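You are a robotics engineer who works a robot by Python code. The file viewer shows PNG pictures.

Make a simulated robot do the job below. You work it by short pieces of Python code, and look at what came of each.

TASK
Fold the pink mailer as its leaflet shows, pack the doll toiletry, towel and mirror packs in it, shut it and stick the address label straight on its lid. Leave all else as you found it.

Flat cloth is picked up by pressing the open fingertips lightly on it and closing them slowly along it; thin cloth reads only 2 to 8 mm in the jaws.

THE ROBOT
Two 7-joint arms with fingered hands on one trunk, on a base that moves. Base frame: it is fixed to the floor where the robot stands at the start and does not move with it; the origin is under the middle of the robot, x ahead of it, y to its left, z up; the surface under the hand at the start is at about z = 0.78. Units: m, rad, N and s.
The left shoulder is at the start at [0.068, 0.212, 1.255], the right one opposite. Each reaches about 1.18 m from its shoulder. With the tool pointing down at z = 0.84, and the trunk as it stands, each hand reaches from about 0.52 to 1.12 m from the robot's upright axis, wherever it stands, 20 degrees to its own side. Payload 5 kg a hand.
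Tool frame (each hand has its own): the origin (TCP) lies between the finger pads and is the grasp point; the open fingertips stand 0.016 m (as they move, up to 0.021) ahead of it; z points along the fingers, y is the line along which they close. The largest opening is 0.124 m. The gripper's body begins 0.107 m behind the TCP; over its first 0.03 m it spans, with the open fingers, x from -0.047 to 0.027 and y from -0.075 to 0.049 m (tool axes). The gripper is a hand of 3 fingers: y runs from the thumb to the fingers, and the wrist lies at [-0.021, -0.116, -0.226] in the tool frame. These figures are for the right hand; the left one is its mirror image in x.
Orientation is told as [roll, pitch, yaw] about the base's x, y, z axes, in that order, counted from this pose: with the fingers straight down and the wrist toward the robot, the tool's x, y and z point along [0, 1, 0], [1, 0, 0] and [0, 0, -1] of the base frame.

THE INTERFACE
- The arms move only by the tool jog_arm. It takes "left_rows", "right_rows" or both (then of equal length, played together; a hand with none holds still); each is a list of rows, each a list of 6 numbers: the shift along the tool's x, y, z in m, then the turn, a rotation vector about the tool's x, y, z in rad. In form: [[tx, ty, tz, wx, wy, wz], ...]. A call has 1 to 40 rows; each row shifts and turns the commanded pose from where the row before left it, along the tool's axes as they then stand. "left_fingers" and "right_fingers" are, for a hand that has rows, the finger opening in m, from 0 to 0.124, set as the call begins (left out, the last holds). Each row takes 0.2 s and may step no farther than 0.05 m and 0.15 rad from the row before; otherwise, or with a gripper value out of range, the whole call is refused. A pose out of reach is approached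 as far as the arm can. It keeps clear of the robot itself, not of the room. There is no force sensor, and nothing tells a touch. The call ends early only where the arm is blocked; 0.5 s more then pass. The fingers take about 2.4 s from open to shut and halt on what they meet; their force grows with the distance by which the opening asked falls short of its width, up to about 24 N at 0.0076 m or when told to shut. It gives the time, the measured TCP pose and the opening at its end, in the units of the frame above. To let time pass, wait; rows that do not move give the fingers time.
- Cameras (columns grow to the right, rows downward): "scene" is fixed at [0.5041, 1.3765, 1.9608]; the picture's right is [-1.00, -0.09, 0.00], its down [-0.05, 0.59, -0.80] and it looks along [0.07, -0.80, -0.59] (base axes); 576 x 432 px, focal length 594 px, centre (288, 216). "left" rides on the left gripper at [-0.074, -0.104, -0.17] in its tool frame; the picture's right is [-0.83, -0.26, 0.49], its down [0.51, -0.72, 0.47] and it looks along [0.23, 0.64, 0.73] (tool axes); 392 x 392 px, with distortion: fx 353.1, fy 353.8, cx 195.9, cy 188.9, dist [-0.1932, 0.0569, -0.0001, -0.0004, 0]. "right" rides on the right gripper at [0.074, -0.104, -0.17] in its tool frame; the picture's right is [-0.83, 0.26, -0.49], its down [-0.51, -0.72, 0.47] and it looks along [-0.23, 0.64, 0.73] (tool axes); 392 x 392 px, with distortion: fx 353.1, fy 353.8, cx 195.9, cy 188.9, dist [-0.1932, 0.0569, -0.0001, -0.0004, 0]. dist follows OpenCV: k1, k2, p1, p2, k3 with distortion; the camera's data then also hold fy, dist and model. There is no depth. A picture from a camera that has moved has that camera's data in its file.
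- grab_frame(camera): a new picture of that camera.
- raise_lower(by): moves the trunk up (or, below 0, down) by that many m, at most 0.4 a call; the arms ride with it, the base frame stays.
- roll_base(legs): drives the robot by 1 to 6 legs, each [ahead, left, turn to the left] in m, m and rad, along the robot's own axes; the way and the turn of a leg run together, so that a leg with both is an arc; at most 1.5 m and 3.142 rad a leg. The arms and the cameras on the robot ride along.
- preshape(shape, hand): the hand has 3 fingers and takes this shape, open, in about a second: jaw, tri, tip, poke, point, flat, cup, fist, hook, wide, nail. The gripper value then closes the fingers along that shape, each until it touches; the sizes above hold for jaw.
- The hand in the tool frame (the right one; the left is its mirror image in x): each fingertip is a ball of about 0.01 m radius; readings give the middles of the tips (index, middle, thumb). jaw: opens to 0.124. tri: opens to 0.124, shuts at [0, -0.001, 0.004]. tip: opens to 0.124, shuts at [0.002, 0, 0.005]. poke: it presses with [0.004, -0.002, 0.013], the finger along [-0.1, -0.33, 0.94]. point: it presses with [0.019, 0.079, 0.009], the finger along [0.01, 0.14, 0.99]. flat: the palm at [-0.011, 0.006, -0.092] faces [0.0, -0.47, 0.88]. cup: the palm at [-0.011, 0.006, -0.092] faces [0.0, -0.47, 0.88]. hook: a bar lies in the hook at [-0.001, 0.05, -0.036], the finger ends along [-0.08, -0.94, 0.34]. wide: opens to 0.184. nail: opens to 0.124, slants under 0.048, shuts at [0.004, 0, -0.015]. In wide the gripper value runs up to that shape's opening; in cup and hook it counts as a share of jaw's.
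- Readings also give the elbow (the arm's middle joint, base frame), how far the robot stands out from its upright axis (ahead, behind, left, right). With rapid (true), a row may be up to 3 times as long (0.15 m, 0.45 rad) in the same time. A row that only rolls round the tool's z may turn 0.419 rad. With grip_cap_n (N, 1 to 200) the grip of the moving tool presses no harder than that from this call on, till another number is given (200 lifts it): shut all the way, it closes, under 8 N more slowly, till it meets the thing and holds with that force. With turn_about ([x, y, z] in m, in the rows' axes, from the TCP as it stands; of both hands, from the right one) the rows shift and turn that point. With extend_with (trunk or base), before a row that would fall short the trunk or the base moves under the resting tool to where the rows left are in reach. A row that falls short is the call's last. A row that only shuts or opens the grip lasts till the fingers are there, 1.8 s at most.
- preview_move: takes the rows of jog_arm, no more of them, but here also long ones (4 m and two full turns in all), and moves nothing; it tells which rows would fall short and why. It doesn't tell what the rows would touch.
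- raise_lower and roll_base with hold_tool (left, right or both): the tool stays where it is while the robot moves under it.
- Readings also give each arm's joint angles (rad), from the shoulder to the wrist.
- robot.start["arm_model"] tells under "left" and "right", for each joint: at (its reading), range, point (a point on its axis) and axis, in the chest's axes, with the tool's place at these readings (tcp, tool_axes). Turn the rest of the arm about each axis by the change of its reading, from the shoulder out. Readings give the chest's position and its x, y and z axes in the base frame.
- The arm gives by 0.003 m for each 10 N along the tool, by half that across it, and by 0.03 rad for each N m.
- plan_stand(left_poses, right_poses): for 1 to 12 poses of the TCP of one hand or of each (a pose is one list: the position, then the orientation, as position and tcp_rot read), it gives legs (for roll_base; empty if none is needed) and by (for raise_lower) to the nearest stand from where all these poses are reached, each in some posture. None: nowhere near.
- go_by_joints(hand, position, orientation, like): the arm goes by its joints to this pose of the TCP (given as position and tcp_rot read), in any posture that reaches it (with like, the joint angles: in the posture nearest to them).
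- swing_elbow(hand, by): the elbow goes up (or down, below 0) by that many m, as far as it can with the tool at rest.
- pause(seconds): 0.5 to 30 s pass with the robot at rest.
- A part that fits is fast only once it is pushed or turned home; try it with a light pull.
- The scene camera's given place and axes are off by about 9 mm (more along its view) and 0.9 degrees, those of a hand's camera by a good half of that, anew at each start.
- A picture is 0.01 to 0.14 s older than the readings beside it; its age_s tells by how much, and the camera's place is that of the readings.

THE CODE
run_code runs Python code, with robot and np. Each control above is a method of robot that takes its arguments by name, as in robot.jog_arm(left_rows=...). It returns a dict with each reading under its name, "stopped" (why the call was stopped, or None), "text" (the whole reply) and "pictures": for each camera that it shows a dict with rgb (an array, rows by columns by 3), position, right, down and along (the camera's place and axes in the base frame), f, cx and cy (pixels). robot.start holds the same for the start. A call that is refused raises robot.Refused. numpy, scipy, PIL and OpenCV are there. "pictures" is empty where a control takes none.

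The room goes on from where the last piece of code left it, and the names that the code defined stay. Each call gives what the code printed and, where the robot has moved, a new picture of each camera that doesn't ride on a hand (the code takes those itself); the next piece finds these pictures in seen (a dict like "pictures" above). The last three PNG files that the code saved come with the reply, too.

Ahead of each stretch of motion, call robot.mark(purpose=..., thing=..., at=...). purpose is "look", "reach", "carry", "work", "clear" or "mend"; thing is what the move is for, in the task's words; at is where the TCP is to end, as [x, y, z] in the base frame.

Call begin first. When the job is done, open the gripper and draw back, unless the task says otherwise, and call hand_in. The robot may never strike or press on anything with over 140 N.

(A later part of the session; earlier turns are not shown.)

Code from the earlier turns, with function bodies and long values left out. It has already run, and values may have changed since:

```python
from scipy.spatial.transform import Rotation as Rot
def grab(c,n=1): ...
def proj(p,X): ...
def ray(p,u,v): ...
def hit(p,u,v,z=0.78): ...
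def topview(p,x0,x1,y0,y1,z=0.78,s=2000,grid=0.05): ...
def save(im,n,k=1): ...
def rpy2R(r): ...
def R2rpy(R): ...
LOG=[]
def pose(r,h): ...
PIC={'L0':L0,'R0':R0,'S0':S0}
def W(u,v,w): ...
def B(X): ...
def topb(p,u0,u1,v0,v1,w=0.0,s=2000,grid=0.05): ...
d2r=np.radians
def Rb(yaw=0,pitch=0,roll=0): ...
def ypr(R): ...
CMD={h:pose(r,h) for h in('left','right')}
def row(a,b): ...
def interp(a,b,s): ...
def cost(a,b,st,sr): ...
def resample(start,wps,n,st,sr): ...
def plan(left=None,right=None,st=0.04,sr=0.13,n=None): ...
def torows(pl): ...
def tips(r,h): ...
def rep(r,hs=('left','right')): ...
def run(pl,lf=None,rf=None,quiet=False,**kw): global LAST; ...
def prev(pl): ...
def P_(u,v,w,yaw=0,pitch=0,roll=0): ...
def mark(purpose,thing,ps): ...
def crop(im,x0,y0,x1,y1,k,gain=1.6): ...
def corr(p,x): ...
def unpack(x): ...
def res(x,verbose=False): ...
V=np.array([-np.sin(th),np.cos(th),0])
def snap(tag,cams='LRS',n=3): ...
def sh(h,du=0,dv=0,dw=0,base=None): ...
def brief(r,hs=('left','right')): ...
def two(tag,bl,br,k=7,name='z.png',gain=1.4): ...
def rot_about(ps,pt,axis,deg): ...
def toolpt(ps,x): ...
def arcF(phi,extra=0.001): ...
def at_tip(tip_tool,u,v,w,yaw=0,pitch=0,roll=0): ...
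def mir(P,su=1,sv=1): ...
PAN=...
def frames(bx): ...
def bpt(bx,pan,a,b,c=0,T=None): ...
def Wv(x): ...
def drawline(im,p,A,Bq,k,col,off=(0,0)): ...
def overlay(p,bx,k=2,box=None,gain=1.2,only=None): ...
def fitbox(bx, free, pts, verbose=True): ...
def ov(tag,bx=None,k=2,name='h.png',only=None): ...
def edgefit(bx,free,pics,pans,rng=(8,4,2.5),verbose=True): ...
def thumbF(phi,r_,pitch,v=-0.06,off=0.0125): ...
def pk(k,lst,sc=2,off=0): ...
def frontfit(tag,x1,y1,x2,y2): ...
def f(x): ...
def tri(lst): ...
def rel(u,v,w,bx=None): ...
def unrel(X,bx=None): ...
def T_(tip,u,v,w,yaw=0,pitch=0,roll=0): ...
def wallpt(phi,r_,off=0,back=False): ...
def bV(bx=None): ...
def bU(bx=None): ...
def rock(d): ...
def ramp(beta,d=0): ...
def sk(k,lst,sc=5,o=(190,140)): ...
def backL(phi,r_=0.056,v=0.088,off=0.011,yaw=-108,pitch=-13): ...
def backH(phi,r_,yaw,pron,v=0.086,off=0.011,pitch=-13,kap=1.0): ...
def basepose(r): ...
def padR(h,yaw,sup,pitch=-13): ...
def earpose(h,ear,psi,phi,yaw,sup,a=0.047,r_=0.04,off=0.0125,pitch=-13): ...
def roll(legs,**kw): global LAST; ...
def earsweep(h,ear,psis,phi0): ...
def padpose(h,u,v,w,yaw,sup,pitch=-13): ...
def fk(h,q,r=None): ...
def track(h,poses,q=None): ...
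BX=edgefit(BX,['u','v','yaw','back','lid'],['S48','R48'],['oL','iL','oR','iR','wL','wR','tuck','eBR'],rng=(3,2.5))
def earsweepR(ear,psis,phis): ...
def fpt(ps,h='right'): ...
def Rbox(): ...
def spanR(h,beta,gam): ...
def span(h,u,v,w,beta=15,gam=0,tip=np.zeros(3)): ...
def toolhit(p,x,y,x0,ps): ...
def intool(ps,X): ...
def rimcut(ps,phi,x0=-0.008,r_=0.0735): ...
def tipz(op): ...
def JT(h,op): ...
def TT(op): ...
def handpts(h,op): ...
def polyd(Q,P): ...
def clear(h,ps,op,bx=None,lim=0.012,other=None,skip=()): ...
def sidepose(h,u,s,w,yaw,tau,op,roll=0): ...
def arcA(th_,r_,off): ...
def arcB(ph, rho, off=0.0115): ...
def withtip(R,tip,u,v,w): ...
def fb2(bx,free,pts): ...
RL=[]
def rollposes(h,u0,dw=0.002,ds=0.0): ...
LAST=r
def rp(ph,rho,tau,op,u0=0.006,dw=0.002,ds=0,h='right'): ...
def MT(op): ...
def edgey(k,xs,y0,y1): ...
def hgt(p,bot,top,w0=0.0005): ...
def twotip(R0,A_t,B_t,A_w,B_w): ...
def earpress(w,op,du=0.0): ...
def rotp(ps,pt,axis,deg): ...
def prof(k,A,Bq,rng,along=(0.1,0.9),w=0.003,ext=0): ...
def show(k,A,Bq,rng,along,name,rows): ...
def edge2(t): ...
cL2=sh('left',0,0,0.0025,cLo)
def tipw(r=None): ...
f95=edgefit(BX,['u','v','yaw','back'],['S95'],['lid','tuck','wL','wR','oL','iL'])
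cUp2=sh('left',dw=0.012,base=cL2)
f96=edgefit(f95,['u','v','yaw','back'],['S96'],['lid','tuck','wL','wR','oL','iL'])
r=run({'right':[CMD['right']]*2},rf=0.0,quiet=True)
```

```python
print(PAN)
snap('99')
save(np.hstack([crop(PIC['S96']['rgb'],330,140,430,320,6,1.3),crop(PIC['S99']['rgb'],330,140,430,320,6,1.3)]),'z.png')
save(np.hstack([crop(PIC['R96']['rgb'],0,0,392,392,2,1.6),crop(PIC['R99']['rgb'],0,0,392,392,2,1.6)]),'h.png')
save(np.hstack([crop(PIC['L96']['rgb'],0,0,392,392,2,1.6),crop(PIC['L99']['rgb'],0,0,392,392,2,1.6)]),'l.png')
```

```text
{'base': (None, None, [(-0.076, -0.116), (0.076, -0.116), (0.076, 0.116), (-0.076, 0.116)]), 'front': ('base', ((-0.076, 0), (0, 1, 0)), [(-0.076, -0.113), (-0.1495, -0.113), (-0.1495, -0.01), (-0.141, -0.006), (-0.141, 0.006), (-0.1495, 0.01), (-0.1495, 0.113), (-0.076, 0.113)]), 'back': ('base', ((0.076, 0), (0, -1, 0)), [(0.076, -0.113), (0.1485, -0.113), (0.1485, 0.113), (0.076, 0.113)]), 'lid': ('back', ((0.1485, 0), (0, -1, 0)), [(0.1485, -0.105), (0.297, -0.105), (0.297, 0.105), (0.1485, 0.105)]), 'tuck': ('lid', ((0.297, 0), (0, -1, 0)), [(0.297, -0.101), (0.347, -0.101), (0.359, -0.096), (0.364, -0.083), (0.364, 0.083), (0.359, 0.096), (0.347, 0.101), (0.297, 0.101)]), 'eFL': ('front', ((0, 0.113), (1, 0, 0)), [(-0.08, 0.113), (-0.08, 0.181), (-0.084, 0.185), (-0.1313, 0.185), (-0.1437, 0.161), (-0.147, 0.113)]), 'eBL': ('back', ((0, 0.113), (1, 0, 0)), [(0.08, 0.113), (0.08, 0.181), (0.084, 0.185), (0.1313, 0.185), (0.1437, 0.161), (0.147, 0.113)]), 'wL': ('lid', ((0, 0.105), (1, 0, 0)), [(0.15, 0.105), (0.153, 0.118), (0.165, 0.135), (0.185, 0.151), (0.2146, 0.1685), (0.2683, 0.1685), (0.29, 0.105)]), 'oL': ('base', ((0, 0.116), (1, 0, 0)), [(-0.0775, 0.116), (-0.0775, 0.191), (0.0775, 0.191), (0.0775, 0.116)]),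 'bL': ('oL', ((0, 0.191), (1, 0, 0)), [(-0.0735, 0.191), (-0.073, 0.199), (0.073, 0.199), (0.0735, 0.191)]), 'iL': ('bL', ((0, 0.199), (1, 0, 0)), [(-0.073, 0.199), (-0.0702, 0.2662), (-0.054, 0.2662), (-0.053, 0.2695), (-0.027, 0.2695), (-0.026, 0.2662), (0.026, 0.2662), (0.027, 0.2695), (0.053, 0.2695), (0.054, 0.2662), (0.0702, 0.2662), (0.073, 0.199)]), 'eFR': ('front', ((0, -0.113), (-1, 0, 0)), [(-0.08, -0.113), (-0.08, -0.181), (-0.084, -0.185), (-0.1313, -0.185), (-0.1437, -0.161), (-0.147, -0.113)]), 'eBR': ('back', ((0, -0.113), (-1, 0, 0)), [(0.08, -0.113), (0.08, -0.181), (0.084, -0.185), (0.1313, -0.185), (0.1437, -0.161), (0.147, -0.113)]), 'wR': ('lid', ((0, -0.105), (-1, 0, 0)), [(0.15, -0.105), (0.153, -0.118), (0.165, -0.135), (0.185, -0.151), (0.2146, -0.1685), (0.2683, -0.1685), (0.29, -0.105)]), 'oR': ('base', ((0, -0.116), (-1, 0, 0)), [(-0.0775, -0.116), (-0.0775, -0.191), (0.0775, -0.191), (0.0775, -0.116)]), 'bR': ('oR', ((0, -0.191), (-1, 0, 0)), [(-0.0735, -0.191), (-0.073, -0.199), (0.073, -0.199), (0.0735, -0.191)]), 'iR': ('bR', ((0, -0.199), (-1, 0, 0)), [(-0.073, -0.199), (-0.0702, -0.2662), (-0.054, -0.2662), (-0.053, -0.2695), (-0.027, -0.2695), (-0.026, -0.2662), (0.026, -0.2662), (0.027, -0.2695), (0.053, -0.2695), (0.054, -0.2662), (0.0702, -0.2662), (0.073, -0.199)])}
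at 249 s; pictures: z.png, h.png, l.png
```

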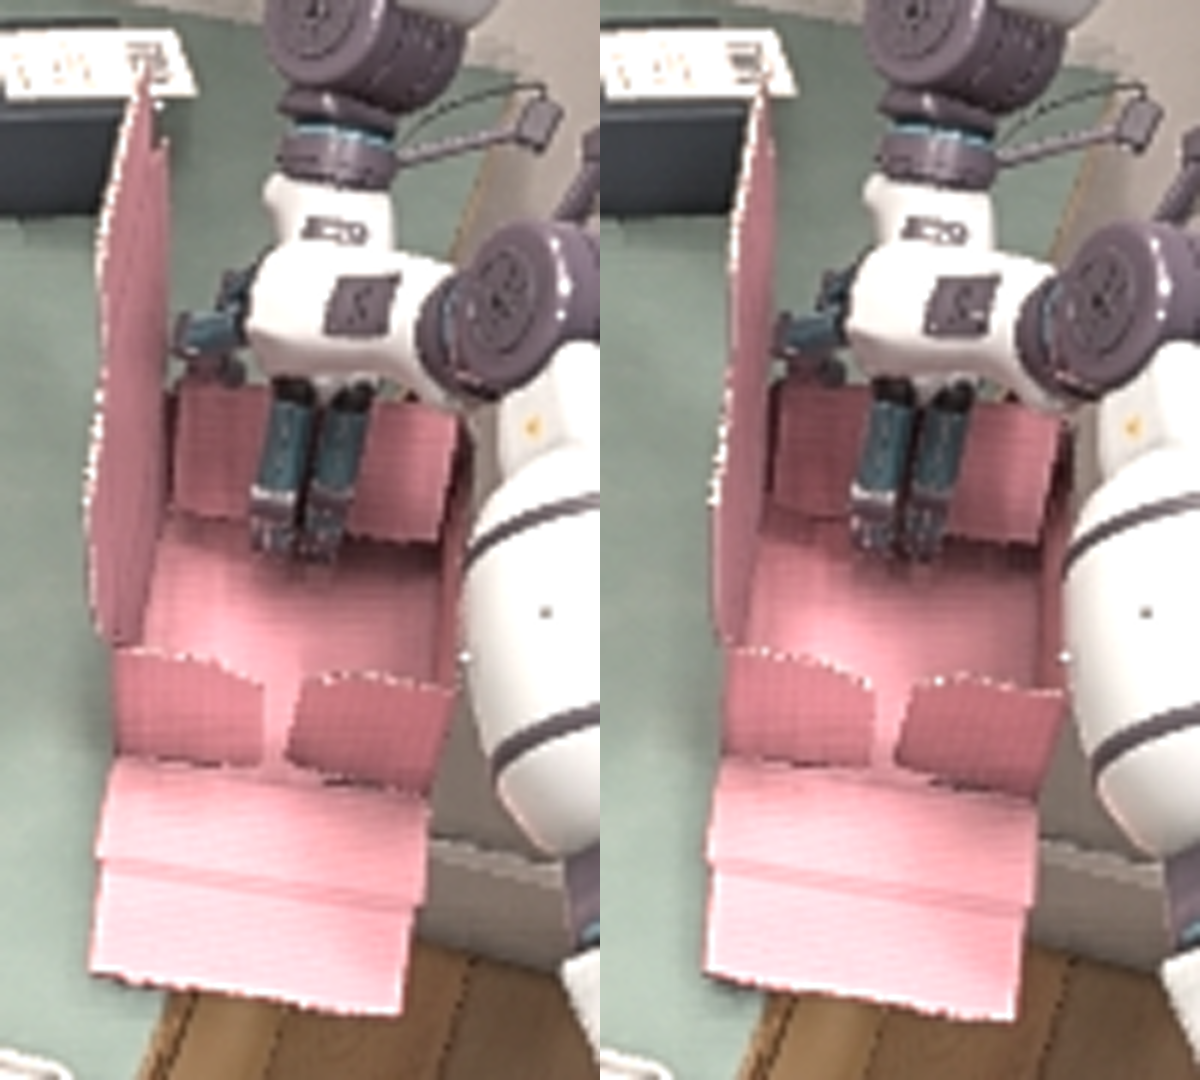

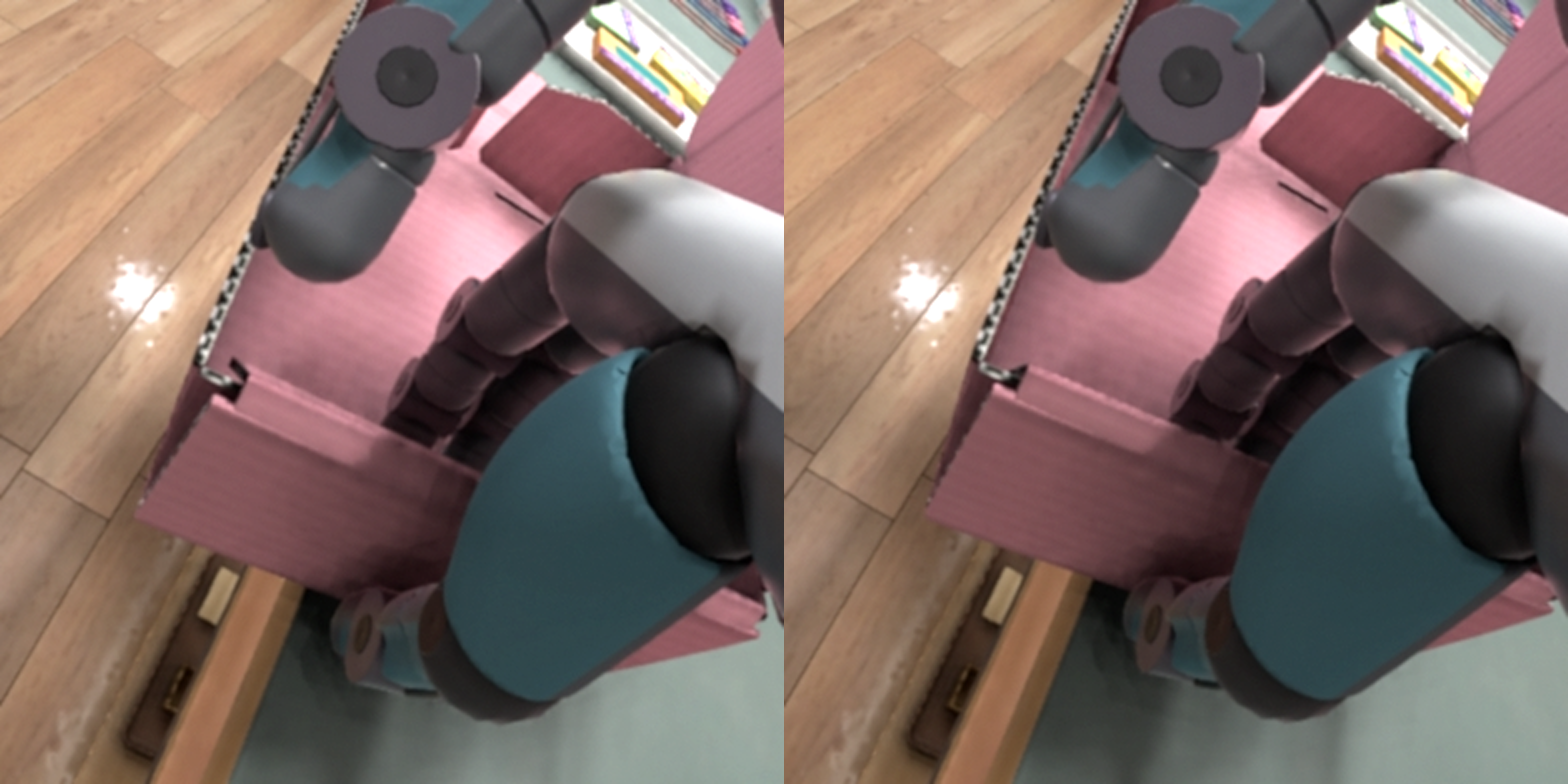

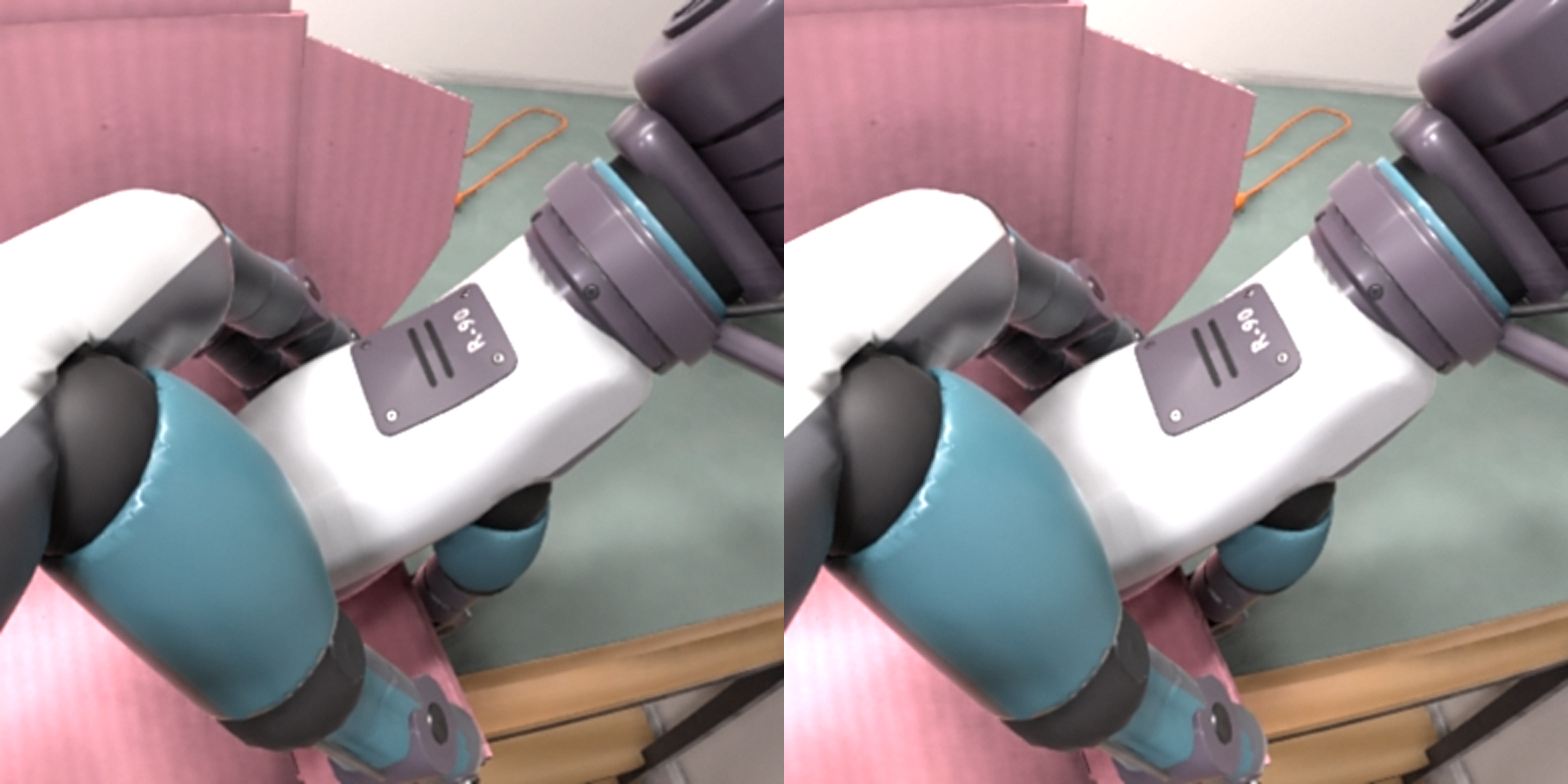

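```python
for r in LOG[-45:]:
    t=np.array(r['right_fingertips']); print(r['t'],r['right_opening'],round(t[0,1]-t[2,1]-0.021,4),B(pose(r,'right')[0]).round(4),r['right_tcp_rot'],'| L',B(pose(r,'left')[0]).round(4),r['left_opening'],r['stopped'])
f96.update(pitch=0,roll=0,w=0)
f99=edgefit(f96,['u','v','yaw','back','pitch'],['S99','L99'],['lid','tuck','wL','wR','oL','iL'])
```

```text
177.0 0.1833 0.1835 [-0.1588 -0.1598  0.048 ] [1.303, -0.003, -0.334] | L [-0.2131  0.0693  0.0127] 0.0901 None
179.7 0.1837 0.1831 [-0.2    -0.1027  0.032 ] [1.297, -0.005, -0.037] | L [-0.2135  0.0683  0.0133] 0.0831 None
183.2 0.1837 0.1827 [-0.3001 -0.2868 -0.1091] [-0.005, -0.558, 0.506] | L [-0.2137  0.0682  0.0133] 0.0837 None
185.7 0.0658 0.0591 [-0.2033 -0.1674  0.0977] [0.001, -0.697, 1.201] | L [-0.2135  0.0681  0.0131] 0.0824 None
187.5 0.0572 0.0603 [-0.1839 -0.0865  0.0775] [-0.007, -0.527, 1.239] | L [-0.214   0.0685  0.0134] 0.0838 None
188.8 0.059 0.0574 [-0.1835 -0.0875  0.065 ] [-0.012, -0.408, 1.24] | L [-0.2135  0.0685  0.0132] 0.0851 None
190.4 0.0584 0.0517 [-0.177  -0.0897  0.0689] [-0.015, -0.161, 1.251] | L [-0.2097  0.0665  0.0127] 0.0822 stopped in row 6 (right hand): the arm was blocked; the commanded pose is now the measured one
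193.9 0.0573 0.0555 [-0.1769 -0.0832  0.0716] [0.001, -0.162, 1.246] | L [-0.1575  0.1746  0.0604] 0.0825 None
196.1 0.0571 0.0555 [-0.1774 -0.083   0.0706] [0.001, -0.162, 1.247] | L [-0.1683  0.0983  0.03  ] 0.1842 None
197.2 0.0576 0.0578 [-0.177  -0.0828  0.0705] [0.0, -0.159, 1.244] | L [-0.1723  0.101   0.033 ] 0.1743 None
198.4 0.0579 0.0569 [-0.1759 -0.0846  0.0771] [0.001, -0.366, 1.262] | L [-0.1727  0.1007  0.0333] 0.1718 None
199.2 0.0568 0.0565 [-0.176  -0.0846  0.077 ] [0.0, -0.369, 1.262] | L [-0.1747  0.1017  0.0326] 0.1717 None
200.6 0.0565 0.0558 [-0.1758 -0.0845  0.077 ] [0.0, -0.369, 1.262] | L [-0.1746  0.1013  0.0327] 0.1777 None
201.9 0.0574 0.0571 [-0.1759 -0.0847  0.0774] [0.0, -0.367, 1.26] | L [-0.1747  0.1018  0.0328] 0.1679 None
203.7 0.0569 0.0571 [-0.1806 -0.0884  0.0585] [-0.005, -0.333, 1.283] | L [-0.1749  0.1014  0.0326] 0.1671 None
204.6 0.0466 0.0419 [-0.1799 -0.0934  0.0463] [-0.003, -0.155, 1.291] | L [-0.1746  0.1016  0.0326] 0.1666 None
205.8 0.033 0.0217 [-0.1778 -0.0966  0.0436] [0.0, -0.108, 1.289] | L [-0.1745  0.1024  0.0315] 0.1656 None
208.6 0.0171 0.0068 [-0.1767 -0.1024  0.0407] [-0.005, -0.02, 1.318] | L [-0.1745  0.1021  0.0328] 0.1625 None
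209.5 0.0181 0.0036 [-0.1761 -0.1036  0.0384] [-0.005, -0.016, 1.316] | L [-0.1751  0.1024  0.0334] 0.1625 None
210.2 0.0207 0.0082 [-0.176  -0.1012  0.0373] [-0.002, -0.019, 1.319] | L [-0.1751  0.1038  0.0327] 0.1625 None
211.3 0.0183 0.0142 [-0.1739 -0.1015  0.0219] [0.0, -0.019, 1.317] | L [-0.1719  0.1023  0.0331] 0.1619 None
212.3 0.0149 0.0093 [-0.1757 -0.1029  0.0229] [-0.002, -0.019, 1.316] | L [-0.172   0.1028  0.033 ] 0.1572 None
214.9 0.0119 0.0053 [-0.1758 -0.1023  0.0221] [-0.002, -0.021, 1.317] | L [-0.1777  0.1547  0.0418] 0.1802 None
218.0 0.0103 0.0043 [-0.1759 -0.1023  0.0223] [0.0, -0.019, 1.317] | L [-0.1767 -0.1125  0.1136] 0.0954 None
219.1 0.0099 0.0043 [-0.176  -0.1022  0.0222] [-0.002, -0.019, 1.317] | L [-0.179  -0.1098  0.0986] 0.0955 None
220.3 0.0103 0.0038 [-0.1769 -0.1017  0.0225] [-0.002, -0.019, 1.317] | L [-0.179  -0.1079  0.0972] 0.0956 None
222.4 0.0229 0.0163 [-0.1772 -0.1013  0.0231] [-0.002, -0.019, 1.317] | L [-0.1796 -0.1098  0.0979] 0.0955 None
224.7 0.0209 0.0163 [-0.175  -0.102   0.0221] [-0.002, -0.019, 1.317] | L [-0.1967  0.1139  0.1132] 0.0961 None
226.0 0.0222 0.0163 [-0.1749 -0.1021  0.022 ] [-0.002, -0.021, 1.317] | L [-0.1878  0.1144  0.1011] 0.0632 None
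226.8 0.0228 0.0163 [-0.1754 -0.1021  0.0219] [-0.002, -0.019, 1.317] | L [-0.1862  0.1143  0.0917] 0.0618 None
228.0 0.0231 0.0165 [-0.1757 -0.1025  0.023 ] [-0.002, -0.019, 1.317] | L [-0.186   0.1126  0.0843] 0.0443 None
229.9 0.0141 0.0061 [-0.1769 -0.1069  0.022 ] [-0.004, -0.02, 1.34] | L [-0.1838  0.1126  0.0899] 0.0501 None
231.9 0.0122 0.0042 [-0.177  -0.1059  0.0209] [-0.002, -0.021, 1.34] | L [-0.1884  0.1125  0.1171] 0.0501 None
234.0 0.0123 0.0042 [-0.1771 -0.1061  0.0208] [-0.003, -0.019, 1.346] | L [-0.1843 -0.1147  0.1131] 0.1017 None
235.3 0.011 0.0042 [-0.1772 -0.1058  0.0211] [-0.004, -0.019, 1.346] | L [-0.1852 -0.11    0.0959] 0.1011 None
236.5 0.0107 0.0042 [-0.1774 -0.1059  0.0212] [-0.006, -0.02, 1.347] | L [-0.1848 -0.1106  0.0958] 0.1018 None
238.2 0.008 0.0027 [-0.1776 -0.1042  0.0202] [-0.003, -0.024, 1.351] | L [-0.1841 -0.112   0.1004] 0.1019 None
239.4 0.0078 0.0013 [-0.1778 -0.1042  0.0202] [-0.003, -0.022, 1.349] | L [-0.1829 -0.1066  0.0943] 0.1005 None
241.1 0.0135 0.0061 [-0.1777 -0.1049  0.0197] [-0.002, -0.022, 1.347] | L [-0.1835 -0.1106  0.1009] 0.1017 None
242.7 0.012 0.0056 [-0.1779 -0.1048  0.0208] [-0.005, -0.02, 1.347] | L [-0.1843 -0.1057  0.0949] 0.1012 None
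243.8 0.0096 0.0036 [-0.1784 -0.1049  0.0206] [-0.005, -0.02, 1.347] | L [-0.1845 -0.1079  0.0982] 0.1023 None
245.1 0.0249 0.0235 [-0.1771 -0.1056  0.0204] [-0.003, -0.02, 1.347] | L [-0.1831 -0.1098  0.1036] 0.1013 None
247.5 0.0389 0.0382 [-0.1769 -0.1058  0.0204] [-0.002, -0.017, 1.349] | L [-0.184  -0.1106  0.1101] 0.1012 None
248.4 0.0375 0.0322 [-0.1769 -0.1059  0.0202] [-0.002, -0.017, 1.349] | L [-0.184  -0.1106  0.11  ] 0.1012 None
249.0 0.0373 0.0304 [-0.1769 -0.1059  0.0202] [-0.002, -0.017, 1.349] | L [-0.184  -0.1106  0.1099] 0.1012 None
{'u': -0.186, 'v': -0.0048, 'yaw': 9.4816, 'back': 83.9346, 'pitch': -2.6035} n 120 med res 0.69
at 249 s; pictures: none, as the robot has not moved
```

```python
def gap(r=None,h='right'):
    t=np.array((r or LAST)[h+'_fingertips']); return round(t[0,1]-t[2,1]-0.021,4)
c0=CMD['right']
for i in range(6):
    n=4 if gap()>0.025 else 2
    r=run(plan(right=[sh('right',dv=-0.0002*n)],n=n),rf=0.0,quiet=True); print(r['t'],r['right_opening'],gap())
    if gap()<0.0175: break
snap('100'); print(robot.pause.__doc__ if False else '')
f100=edgefit(f95,['u','v','yaw','back','pitch'],['S100','L100'],['lid','tuck','wL','wR','oL','iL'])
save(np.hstack([crop(PIC['S94']['rgb'],330,140,430,320,6,1.3),crop(PIC['S100']['rgb'],330,140,430,320,6,1.3)]),'z.png')
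save(np.hstack([crop(PIC['R94']['rgb'],60,90,280,300,4,1.6),crop(PIC['R100']['rgb'],60,90,280,300,4,1.6)]),'h.png')
```

```text
250.1 0.0366 0.0294
251.3 0.0358 0.0272
252.2 0.0345 0.0283
253.2 0.0345 0.0283
254.2 0.0345 0.0283
255.3 0.0345 0.0283

{'u': -0.1604, 'v': -0.0317, 'yaw': 12.6099, 'back': 98.744, 'pitch': 9.4253} n 162 med res 0.77
at 255 s; pictures: scene, z.png, h.png
```

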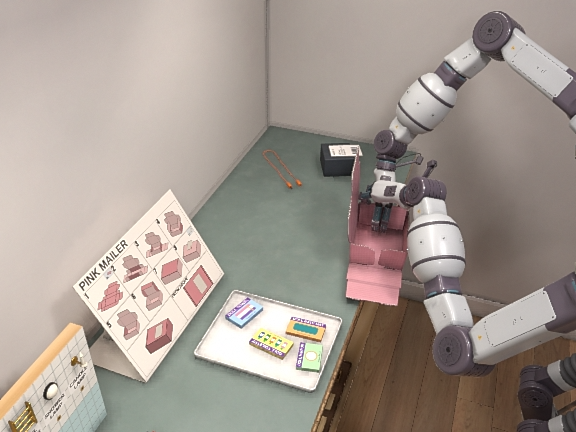

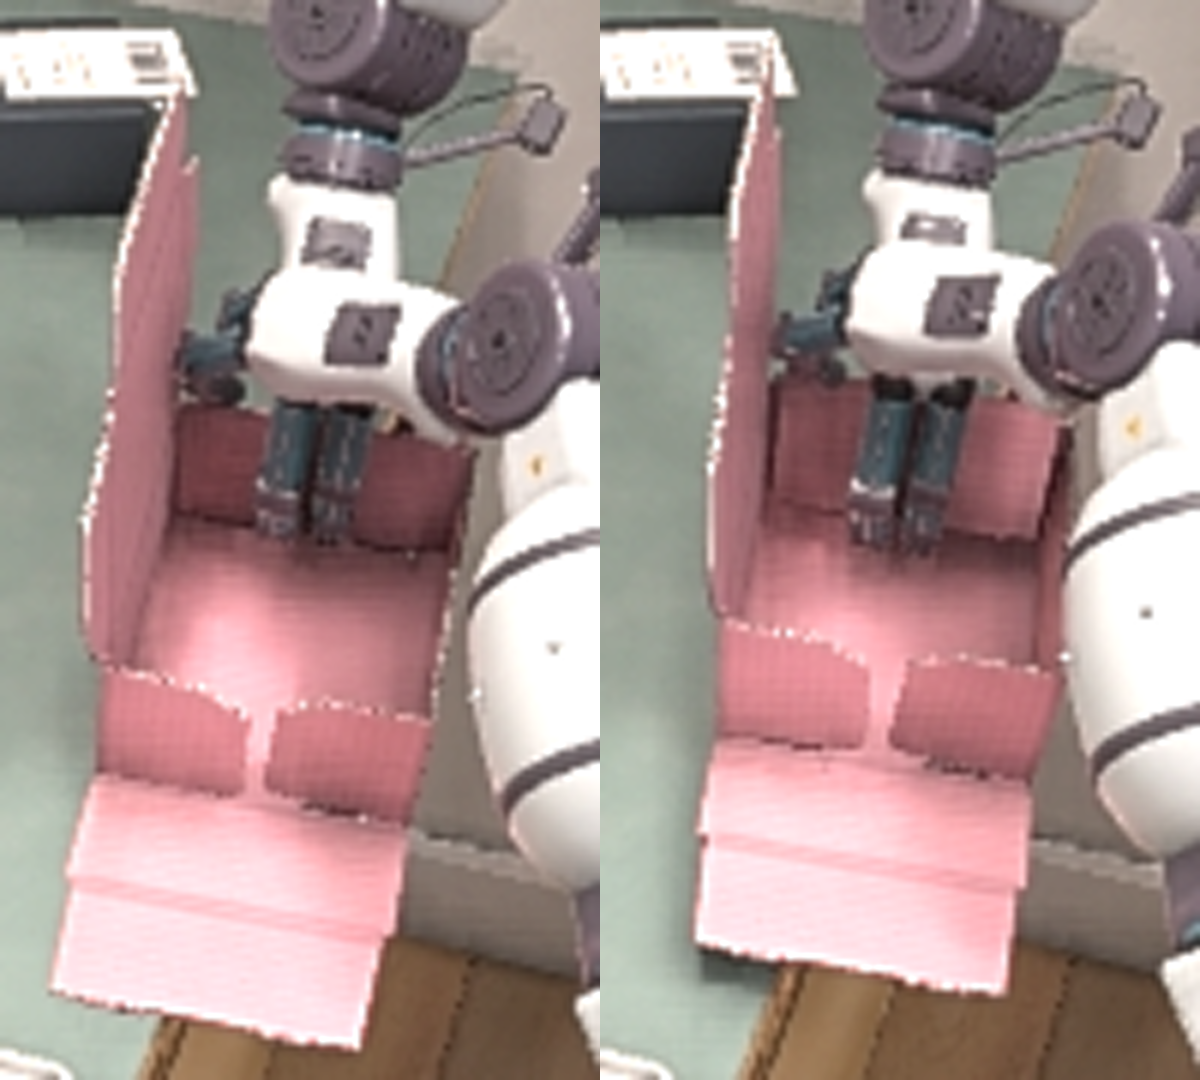

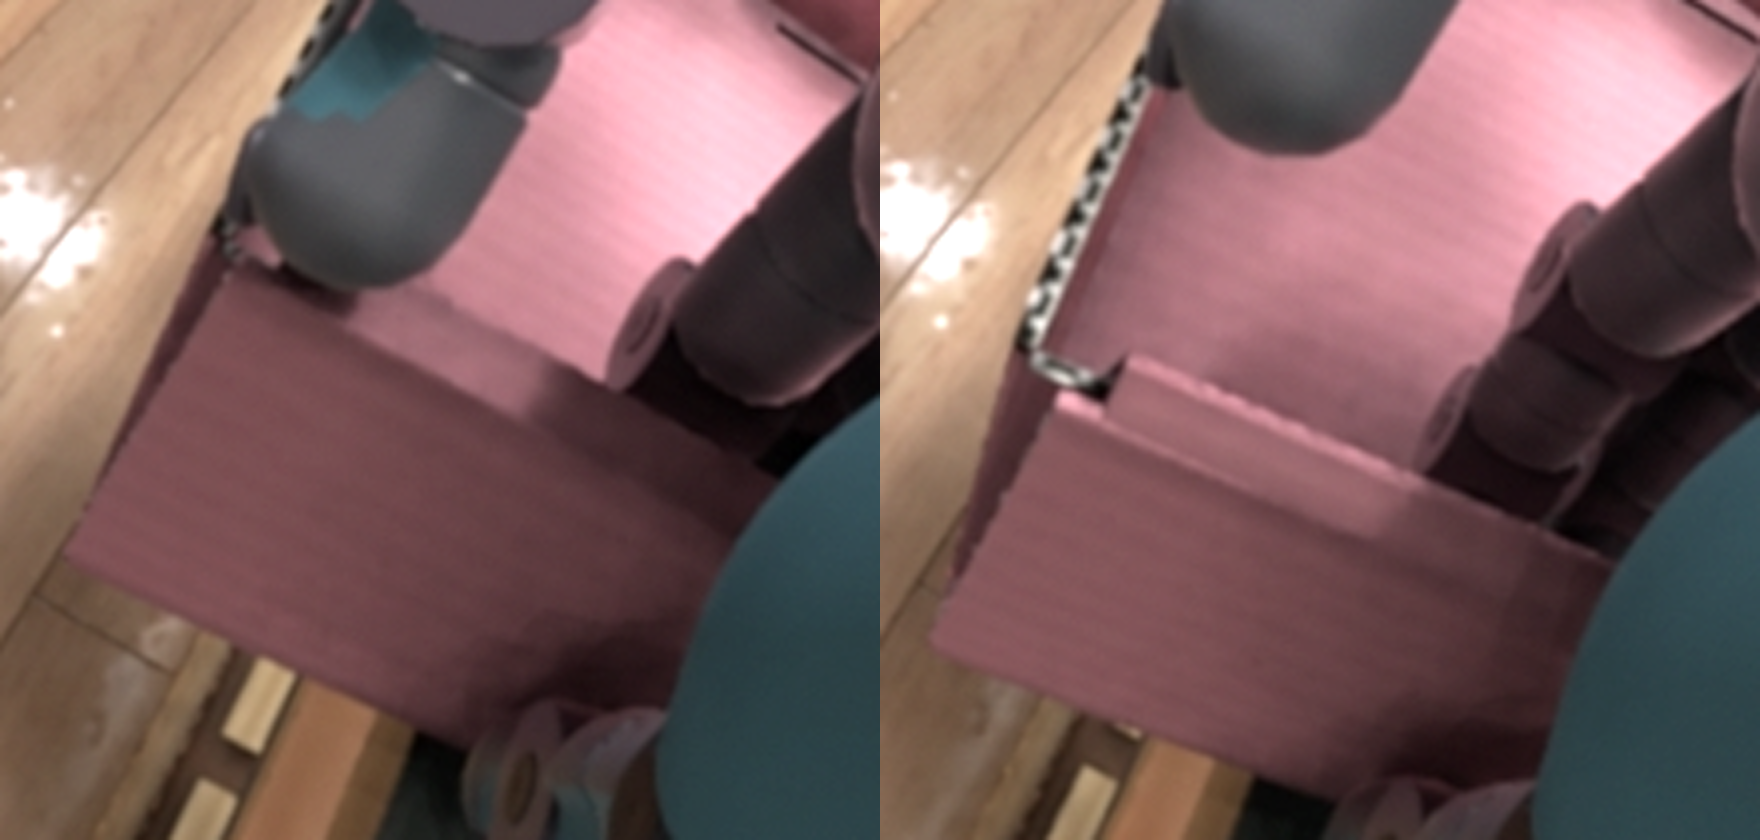

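```python
g=dict(f96); g.update(v=-0.010,roll=2.5,w=0.005,pitch=-2,front=80,back=84,oR=83,bR=40,iR=125,yaw=9)
g=edgefit(g,['u','v','yaw','back','pitch','roll','w'],['S100','L100','R100'],['lid','tuck','wL','wR','oL','iL'],rng=(4,2.5))
save(overlay(PIC['S100'],g,6,(330,140,430,320)),'z.png')
ov('100',g)
print(tipw(),LAST['right_fingertips'])
```

```text
{'u': -0.1839, 'v': -0.0038, 'yaw': 8.5358, 'back': 85.2008, 'pitch': -1.7961, 'roll': 2.81, 'w': 0.0061} n 151 med res 0.57
[[-0.123  -0.119   0.1119]
 [-0.1246 -0.1008  0.0967]
 [-0.2458 -0.1158  0.1059]] [[0.0076, 0.0276, 0.004], [-0.0152, 0.0289, 0.0038], [-0.0007, -0.0217, 0.0032]]
at 255 s; pictures: z.png, h.png
```

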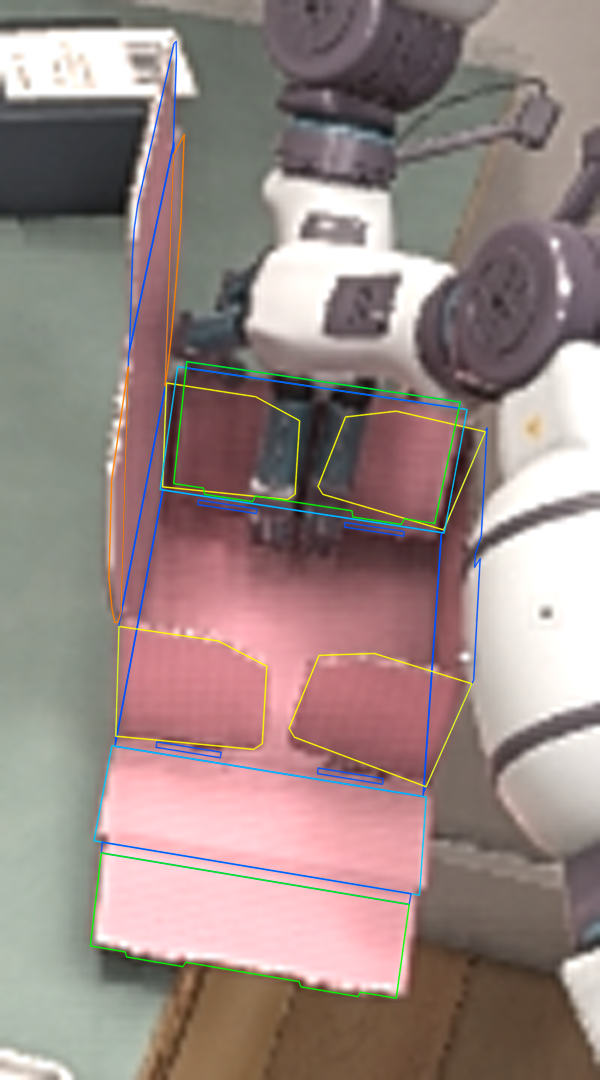

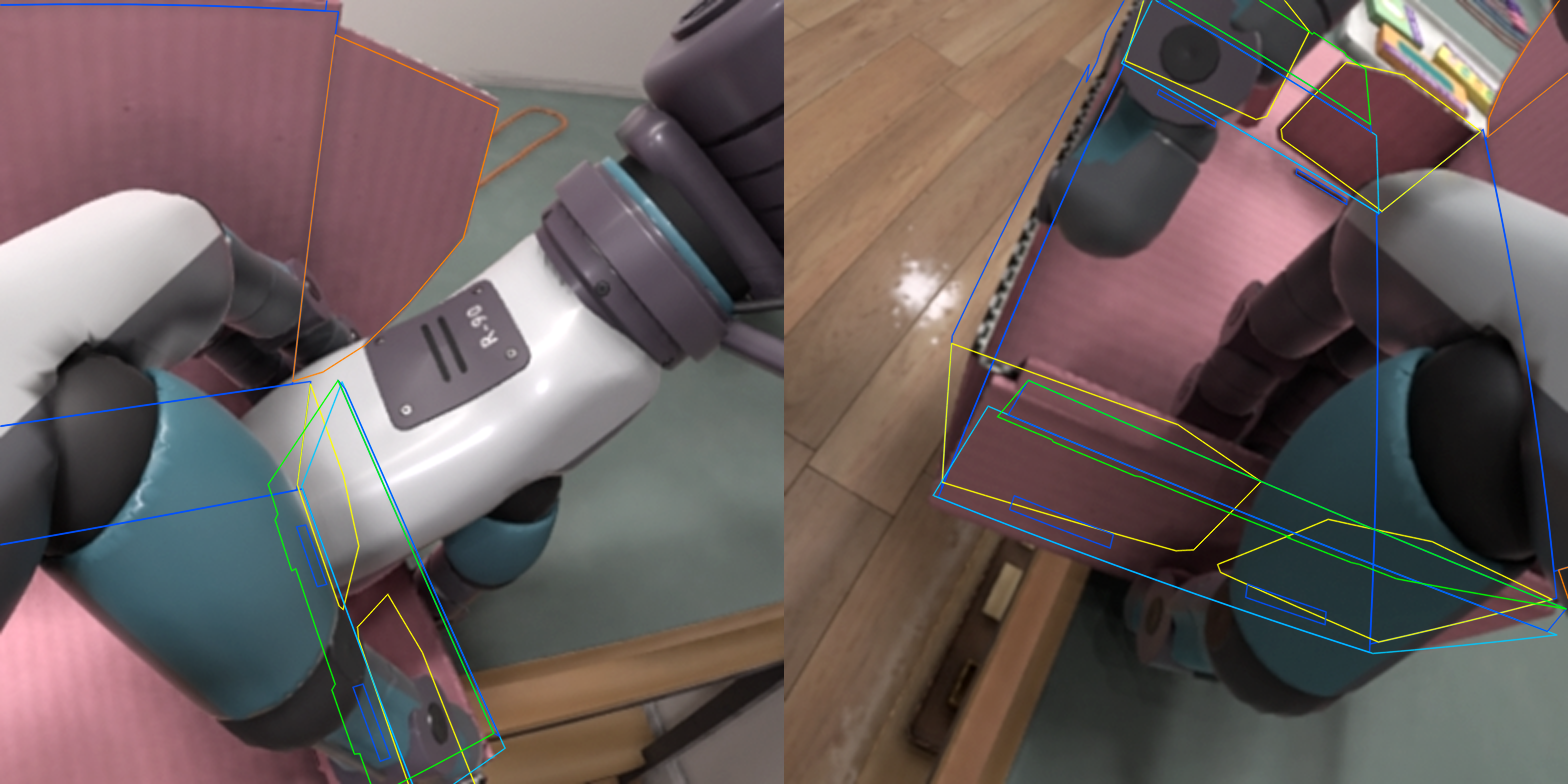

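```python
def side(k):
    s='L' if k>0 else 'R'; a=0.116;b=a+0.0725;c=b+0.00705;d=c+0.0695;e=c+0.074
    PAN['o'+s]=('base',((0,k*a),(k,0,0)),[(-0.0775,k*a),(-0.0775,k*b),(0.0775,k*b),(0.0775,k*a)])
    PAN['b'+s]=('o'+s,((0,k*b),(k,0,0)),[(-0.0735,k*b),(-0.073,k*c),(0.073,k*c),(0.0735,k*b)])
    PAN['i'+s]=('b'+s,((0,k*c),(k,0,0)),[(-0.073,k*c),(-0.0702,k*d),(-0.054,k*d),(-0.053,k*e),(-0.027,k*e),(-0.026,k*d),(0.026,k*d),(0.027,k*e),(0.053,k*e),(0.054,k*d),(0.0702,k*d),(0.073,k*c)])
side(1);side(-1)
save(np.hstack([crop(PIC['R96']['rgb'],60,160,160,270,8,1.6),crop(PIC['R100']['rgb'],60,160,160,270,8,1.6)]),'h.png')
opR=0.04
for dv in (0,-0.01,-0.02,-0.025):
    for dw in (0.003,-0.014):
        print(dv,dw,clear('left',sh('left',dv=dv,dw=dw),0.102,g,other=(CMD['right'],opR),skip=('bR','iR','oR','eFR','eBR')))
```

```text
0 0.003 idx-OTHERpalm:10
0 -0.014 idx-OTHERpalm:11
-0.01 0.003 mid-OTHERpalm:10
-0.01 -0.014 idx-OTHERpalm:9
-0.02 0.003 idx-OTHERpalm:10
-0.02 -0.014 mid-OTHERpalm:6
-0.025 0.003 mid-OTHERpalm:9
-0.025 -0.014 mid-OTHERpalm:5
at 255 s; pictures: h.png
```

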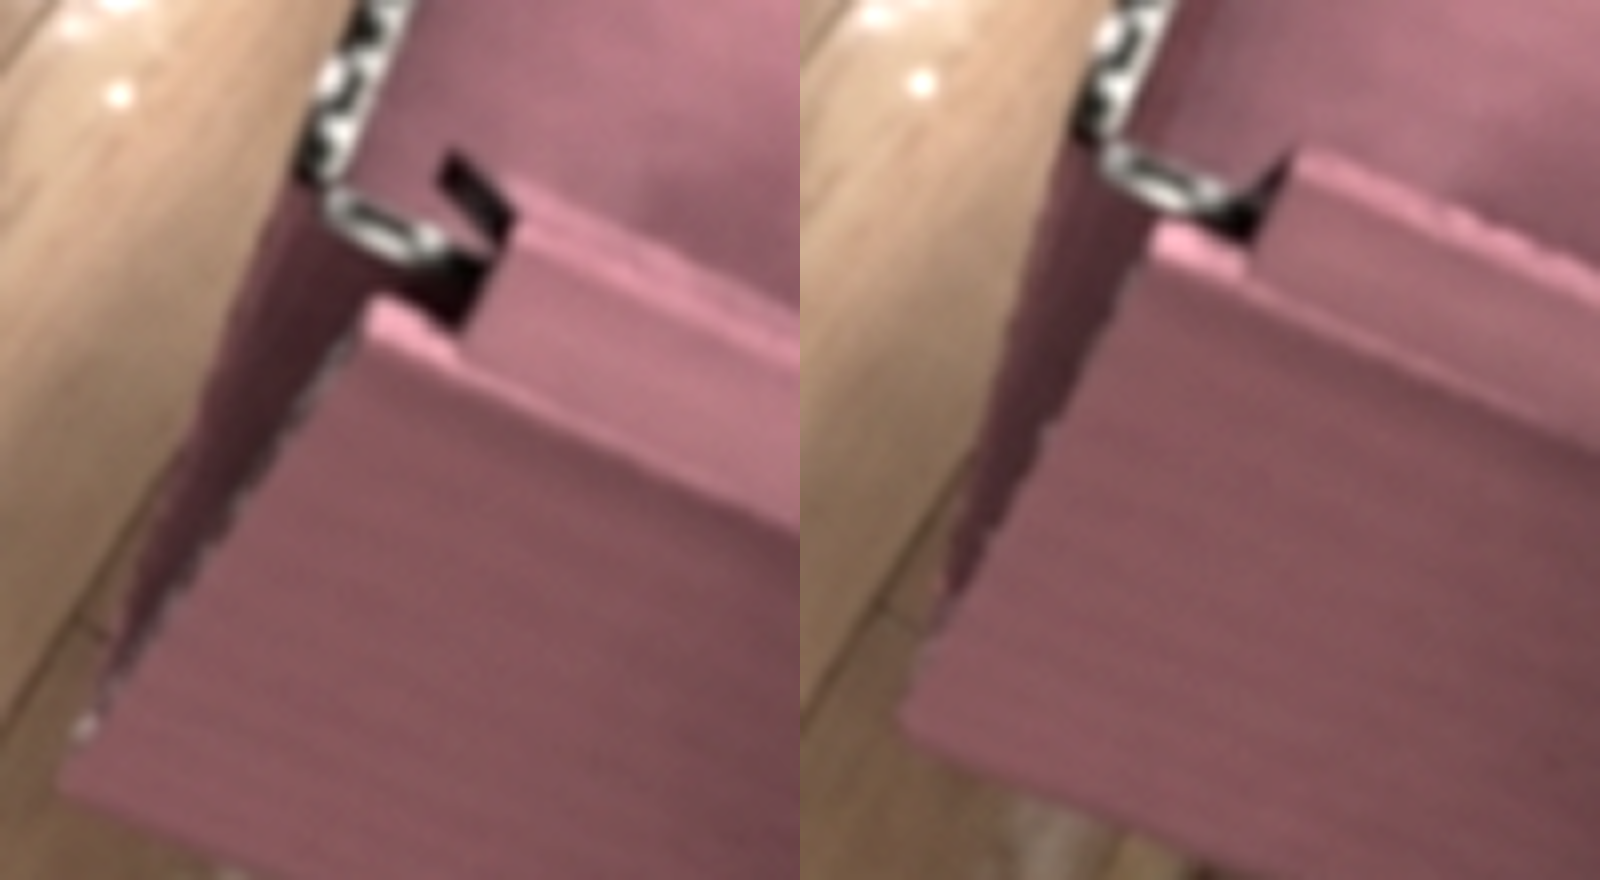

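```python
def kp(tag,P,o=(60,160),sc=8):
    nm=[('front',-0.1495,-0.1125),('oR',-0.0775,-0.1885),('bR',-0.0735,-0.1885),('bR',-0.073,-0.19555),('oR',-0.0775,-0.116)]
    return [('R'+tag,n,a,b,x/sc+o[0],y/sc+o[1]) for (n,a,b),(x,y) in zip(nm,P)]
k96=kp('96',[(325,185),(378,318),(460,350),(512,205),(75,770)])
k100=kp('100',[(300,140),(365,245),(448,275),(500,160),(112,715)])
h96=dict(f96);h96.update(oR=83,bR=40,iR=125,front=82)
h96=fitbox(h96,['u','v','front','oR','bR'],k96)
h100=fitbox(g,['u','v','front','oR','bR'],k100)
for hh in (h96,h100):
    print('ridge back',bpt(hh,'bR',0.055,-0.19555).round(4),'mid',bpt(hh,'bR',0.0,-0.19555).round(4),'front',bpt(hh,'bR',-0.06,-0.19555).round(4),'ear tops',bpt(hh,'eFR',-0.1437,-0.161).round(4),bpt(hh,'eBR',0.1437,-0.161).round(4))
```

```text
{'u': -0.1863, 'v': -0.0072, 'front': 85.1328, 'oR': 88.3762, 'bR': 71.4088} res [ 0.4 -1.6 -0.  -0.6 -0.6 -0.2  1.2  1.9 -1.1  2.7]
{'u': -0.184, 'v': -0.0059, 'front': 85.0545, 'oR': 89.7043, 'bR': 30.5839} res [ 0.3 -1.2  0.1 -0.3 -0.7  0.2  1.5  0.2 -1.3  1.3]
ridge back [-0.1157 -0.1094  0.0771] mid [-0.1701 -0.1174  0.0771] front [-0.2295 -0.1262  0.0771] ear tops [-0.2036 -0.1231  0.0737] [-0.1355 -0.1122  0.0743]
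ridge back [-0.1146 -0.1133  0.0829] mid [-0.169  -0.1215  0.0812] front [-0.2283 -0.1304  0.0793] ear tops [-0.2025 -0.1255  0.0732] [-0.1355 -0.1146  0.0752]
at 255 s; pictures: none, as the robot has not moved
```

```python
tipL=np.array([0.0165,0.061,0.0047])
def ltip(ps): return B(ps[0]+ps[1]@tipL)
def lat(u,v,w,R=None):
    R=RL if R is None else R
    return (Wv(np.array([u,v,w]))-R@tipL,R)
RL=Rot.from_rotvec(V*d2r(1.5)).as_matrix()@CMD['left'][1]
th_tip=np.array([0,-0.062,0.0047])
p1=lat(-0.119,-0.112,0.098); p2=lat(-0.119,-0.1125,0.0835)
print('now',ltip(CMD['left']),ltip(pose(LAST,'left')),'thumb',B(p2[0]+p2[1]@th_tip))
for p in (p1,p2): print(clear('left',p,0.102,h96,other=(CMD['right'],0.04),skip=('iR','oR','eFR','eBR')))
pl=plan(left=[p1,p2],right=[CMD['right']],st=0.006); print(len(pl['left'])); prev(pl)
```

```text
now [-0.1213 -0.0963  0.098 ] [-0.1233 -0.099   0.096 ] thumb [-0.2413 -0.1286  0.0973]
midT-bR:10 mid-OTHERpalm:13
midT-bR:-4 mid-OTHERpalm:11
6
every row is in reach
left fingertips at the last pose, as now bent (base frame): [[0.379, -0.24, 0.879], [0.381, -0.221, 0.864], [0.26, -0.205, 0.877]]
right fingertips at the last pose, as now bent (base frame): [[0.329, -0.175, 0.797], [0.351, -0.178, 0.797], [0.326, -0.224, 0.797]]
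at 255 s; pictures: scene
```

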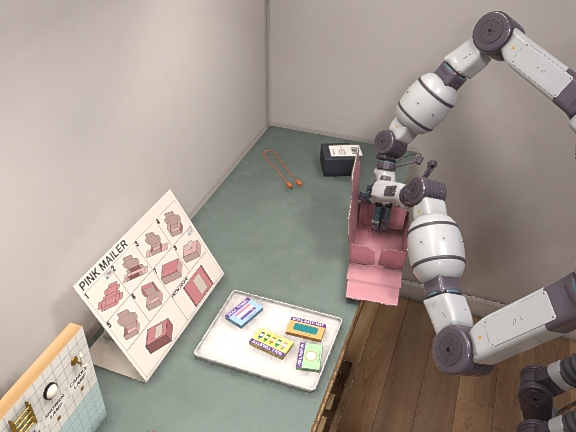

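```python
mark('mend','right inner wall of the mailer',p2)
r=run(pl,rf=0.037)
print(gap(),ltip(pose(r,'left')))
snap('101')
f101=edgefit(h96,['u','v','yaw','back','pitch'],['S101','L101'],['lid','tuck','wL','wR','oL','iL'],rng=(4,2.5))
save(np.hstack([crop(PIC['S100']['rgb'],330,140,430,320,6,1.3),crop(PIC['S101']['rgb'],330,140,430,320,6,1.3)]),'z.png')
save(np.hstack([crop(PIC['R100']['rgb'],60,90,280,300,4,1.6),crop(PIC['R101']['rgb'],60,90,280,300,4,1.6)]),'h.png')
```

```text
t 257.8 stopped None
left [-0.1814 -0.1266  0.1047] [  1.8  -0.1 -39.9] err mm [-2.1 -2.7  5.4] deg 1.6 open 0.101 elbow [-0.48  0.4   0.09] q [1.026, -0.003, -0.993, 1.768, 0.138, -1.222, 1.398]
   tips [[-0.1203, -0.135, 0.1066], [-0.1224, -0.1168, 0.0907], [-0.2432, -0.1317, 0.1011]]
right [-0.1751 -0.1101  0.0187] [92.1 -1.  -0.1] err mm [-0.5  1.2 -1.5] deg 0.2 open 0.0383 elbow [-0.4  -0.31  0.6 ] q [-0.689, 2.407, 0.248, 1.627, 0.082, 0.67, 0.988]
   tips [[-0.1844, -0.079, 0.0132], [-0.1608, -0.079, 0.0146], [-0.1749, -0.1358, 0.0155]]
EXTRA ["left joints allow a turn about the tool's z of: [6.283, -1.222]", "right joints allow a turn about the tool's z of: [1.571, -2.618]"]
0.036 [-0.1207 -0.115   0.0906]
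{'u': -0.1804, 'v': -0.0134, 'yaw': 7.8597, 'back': 82.5559, 'pitch': -2.6085} n 128 med res 0.33
at 258 s; pictures: scene, z.png, h.png
```

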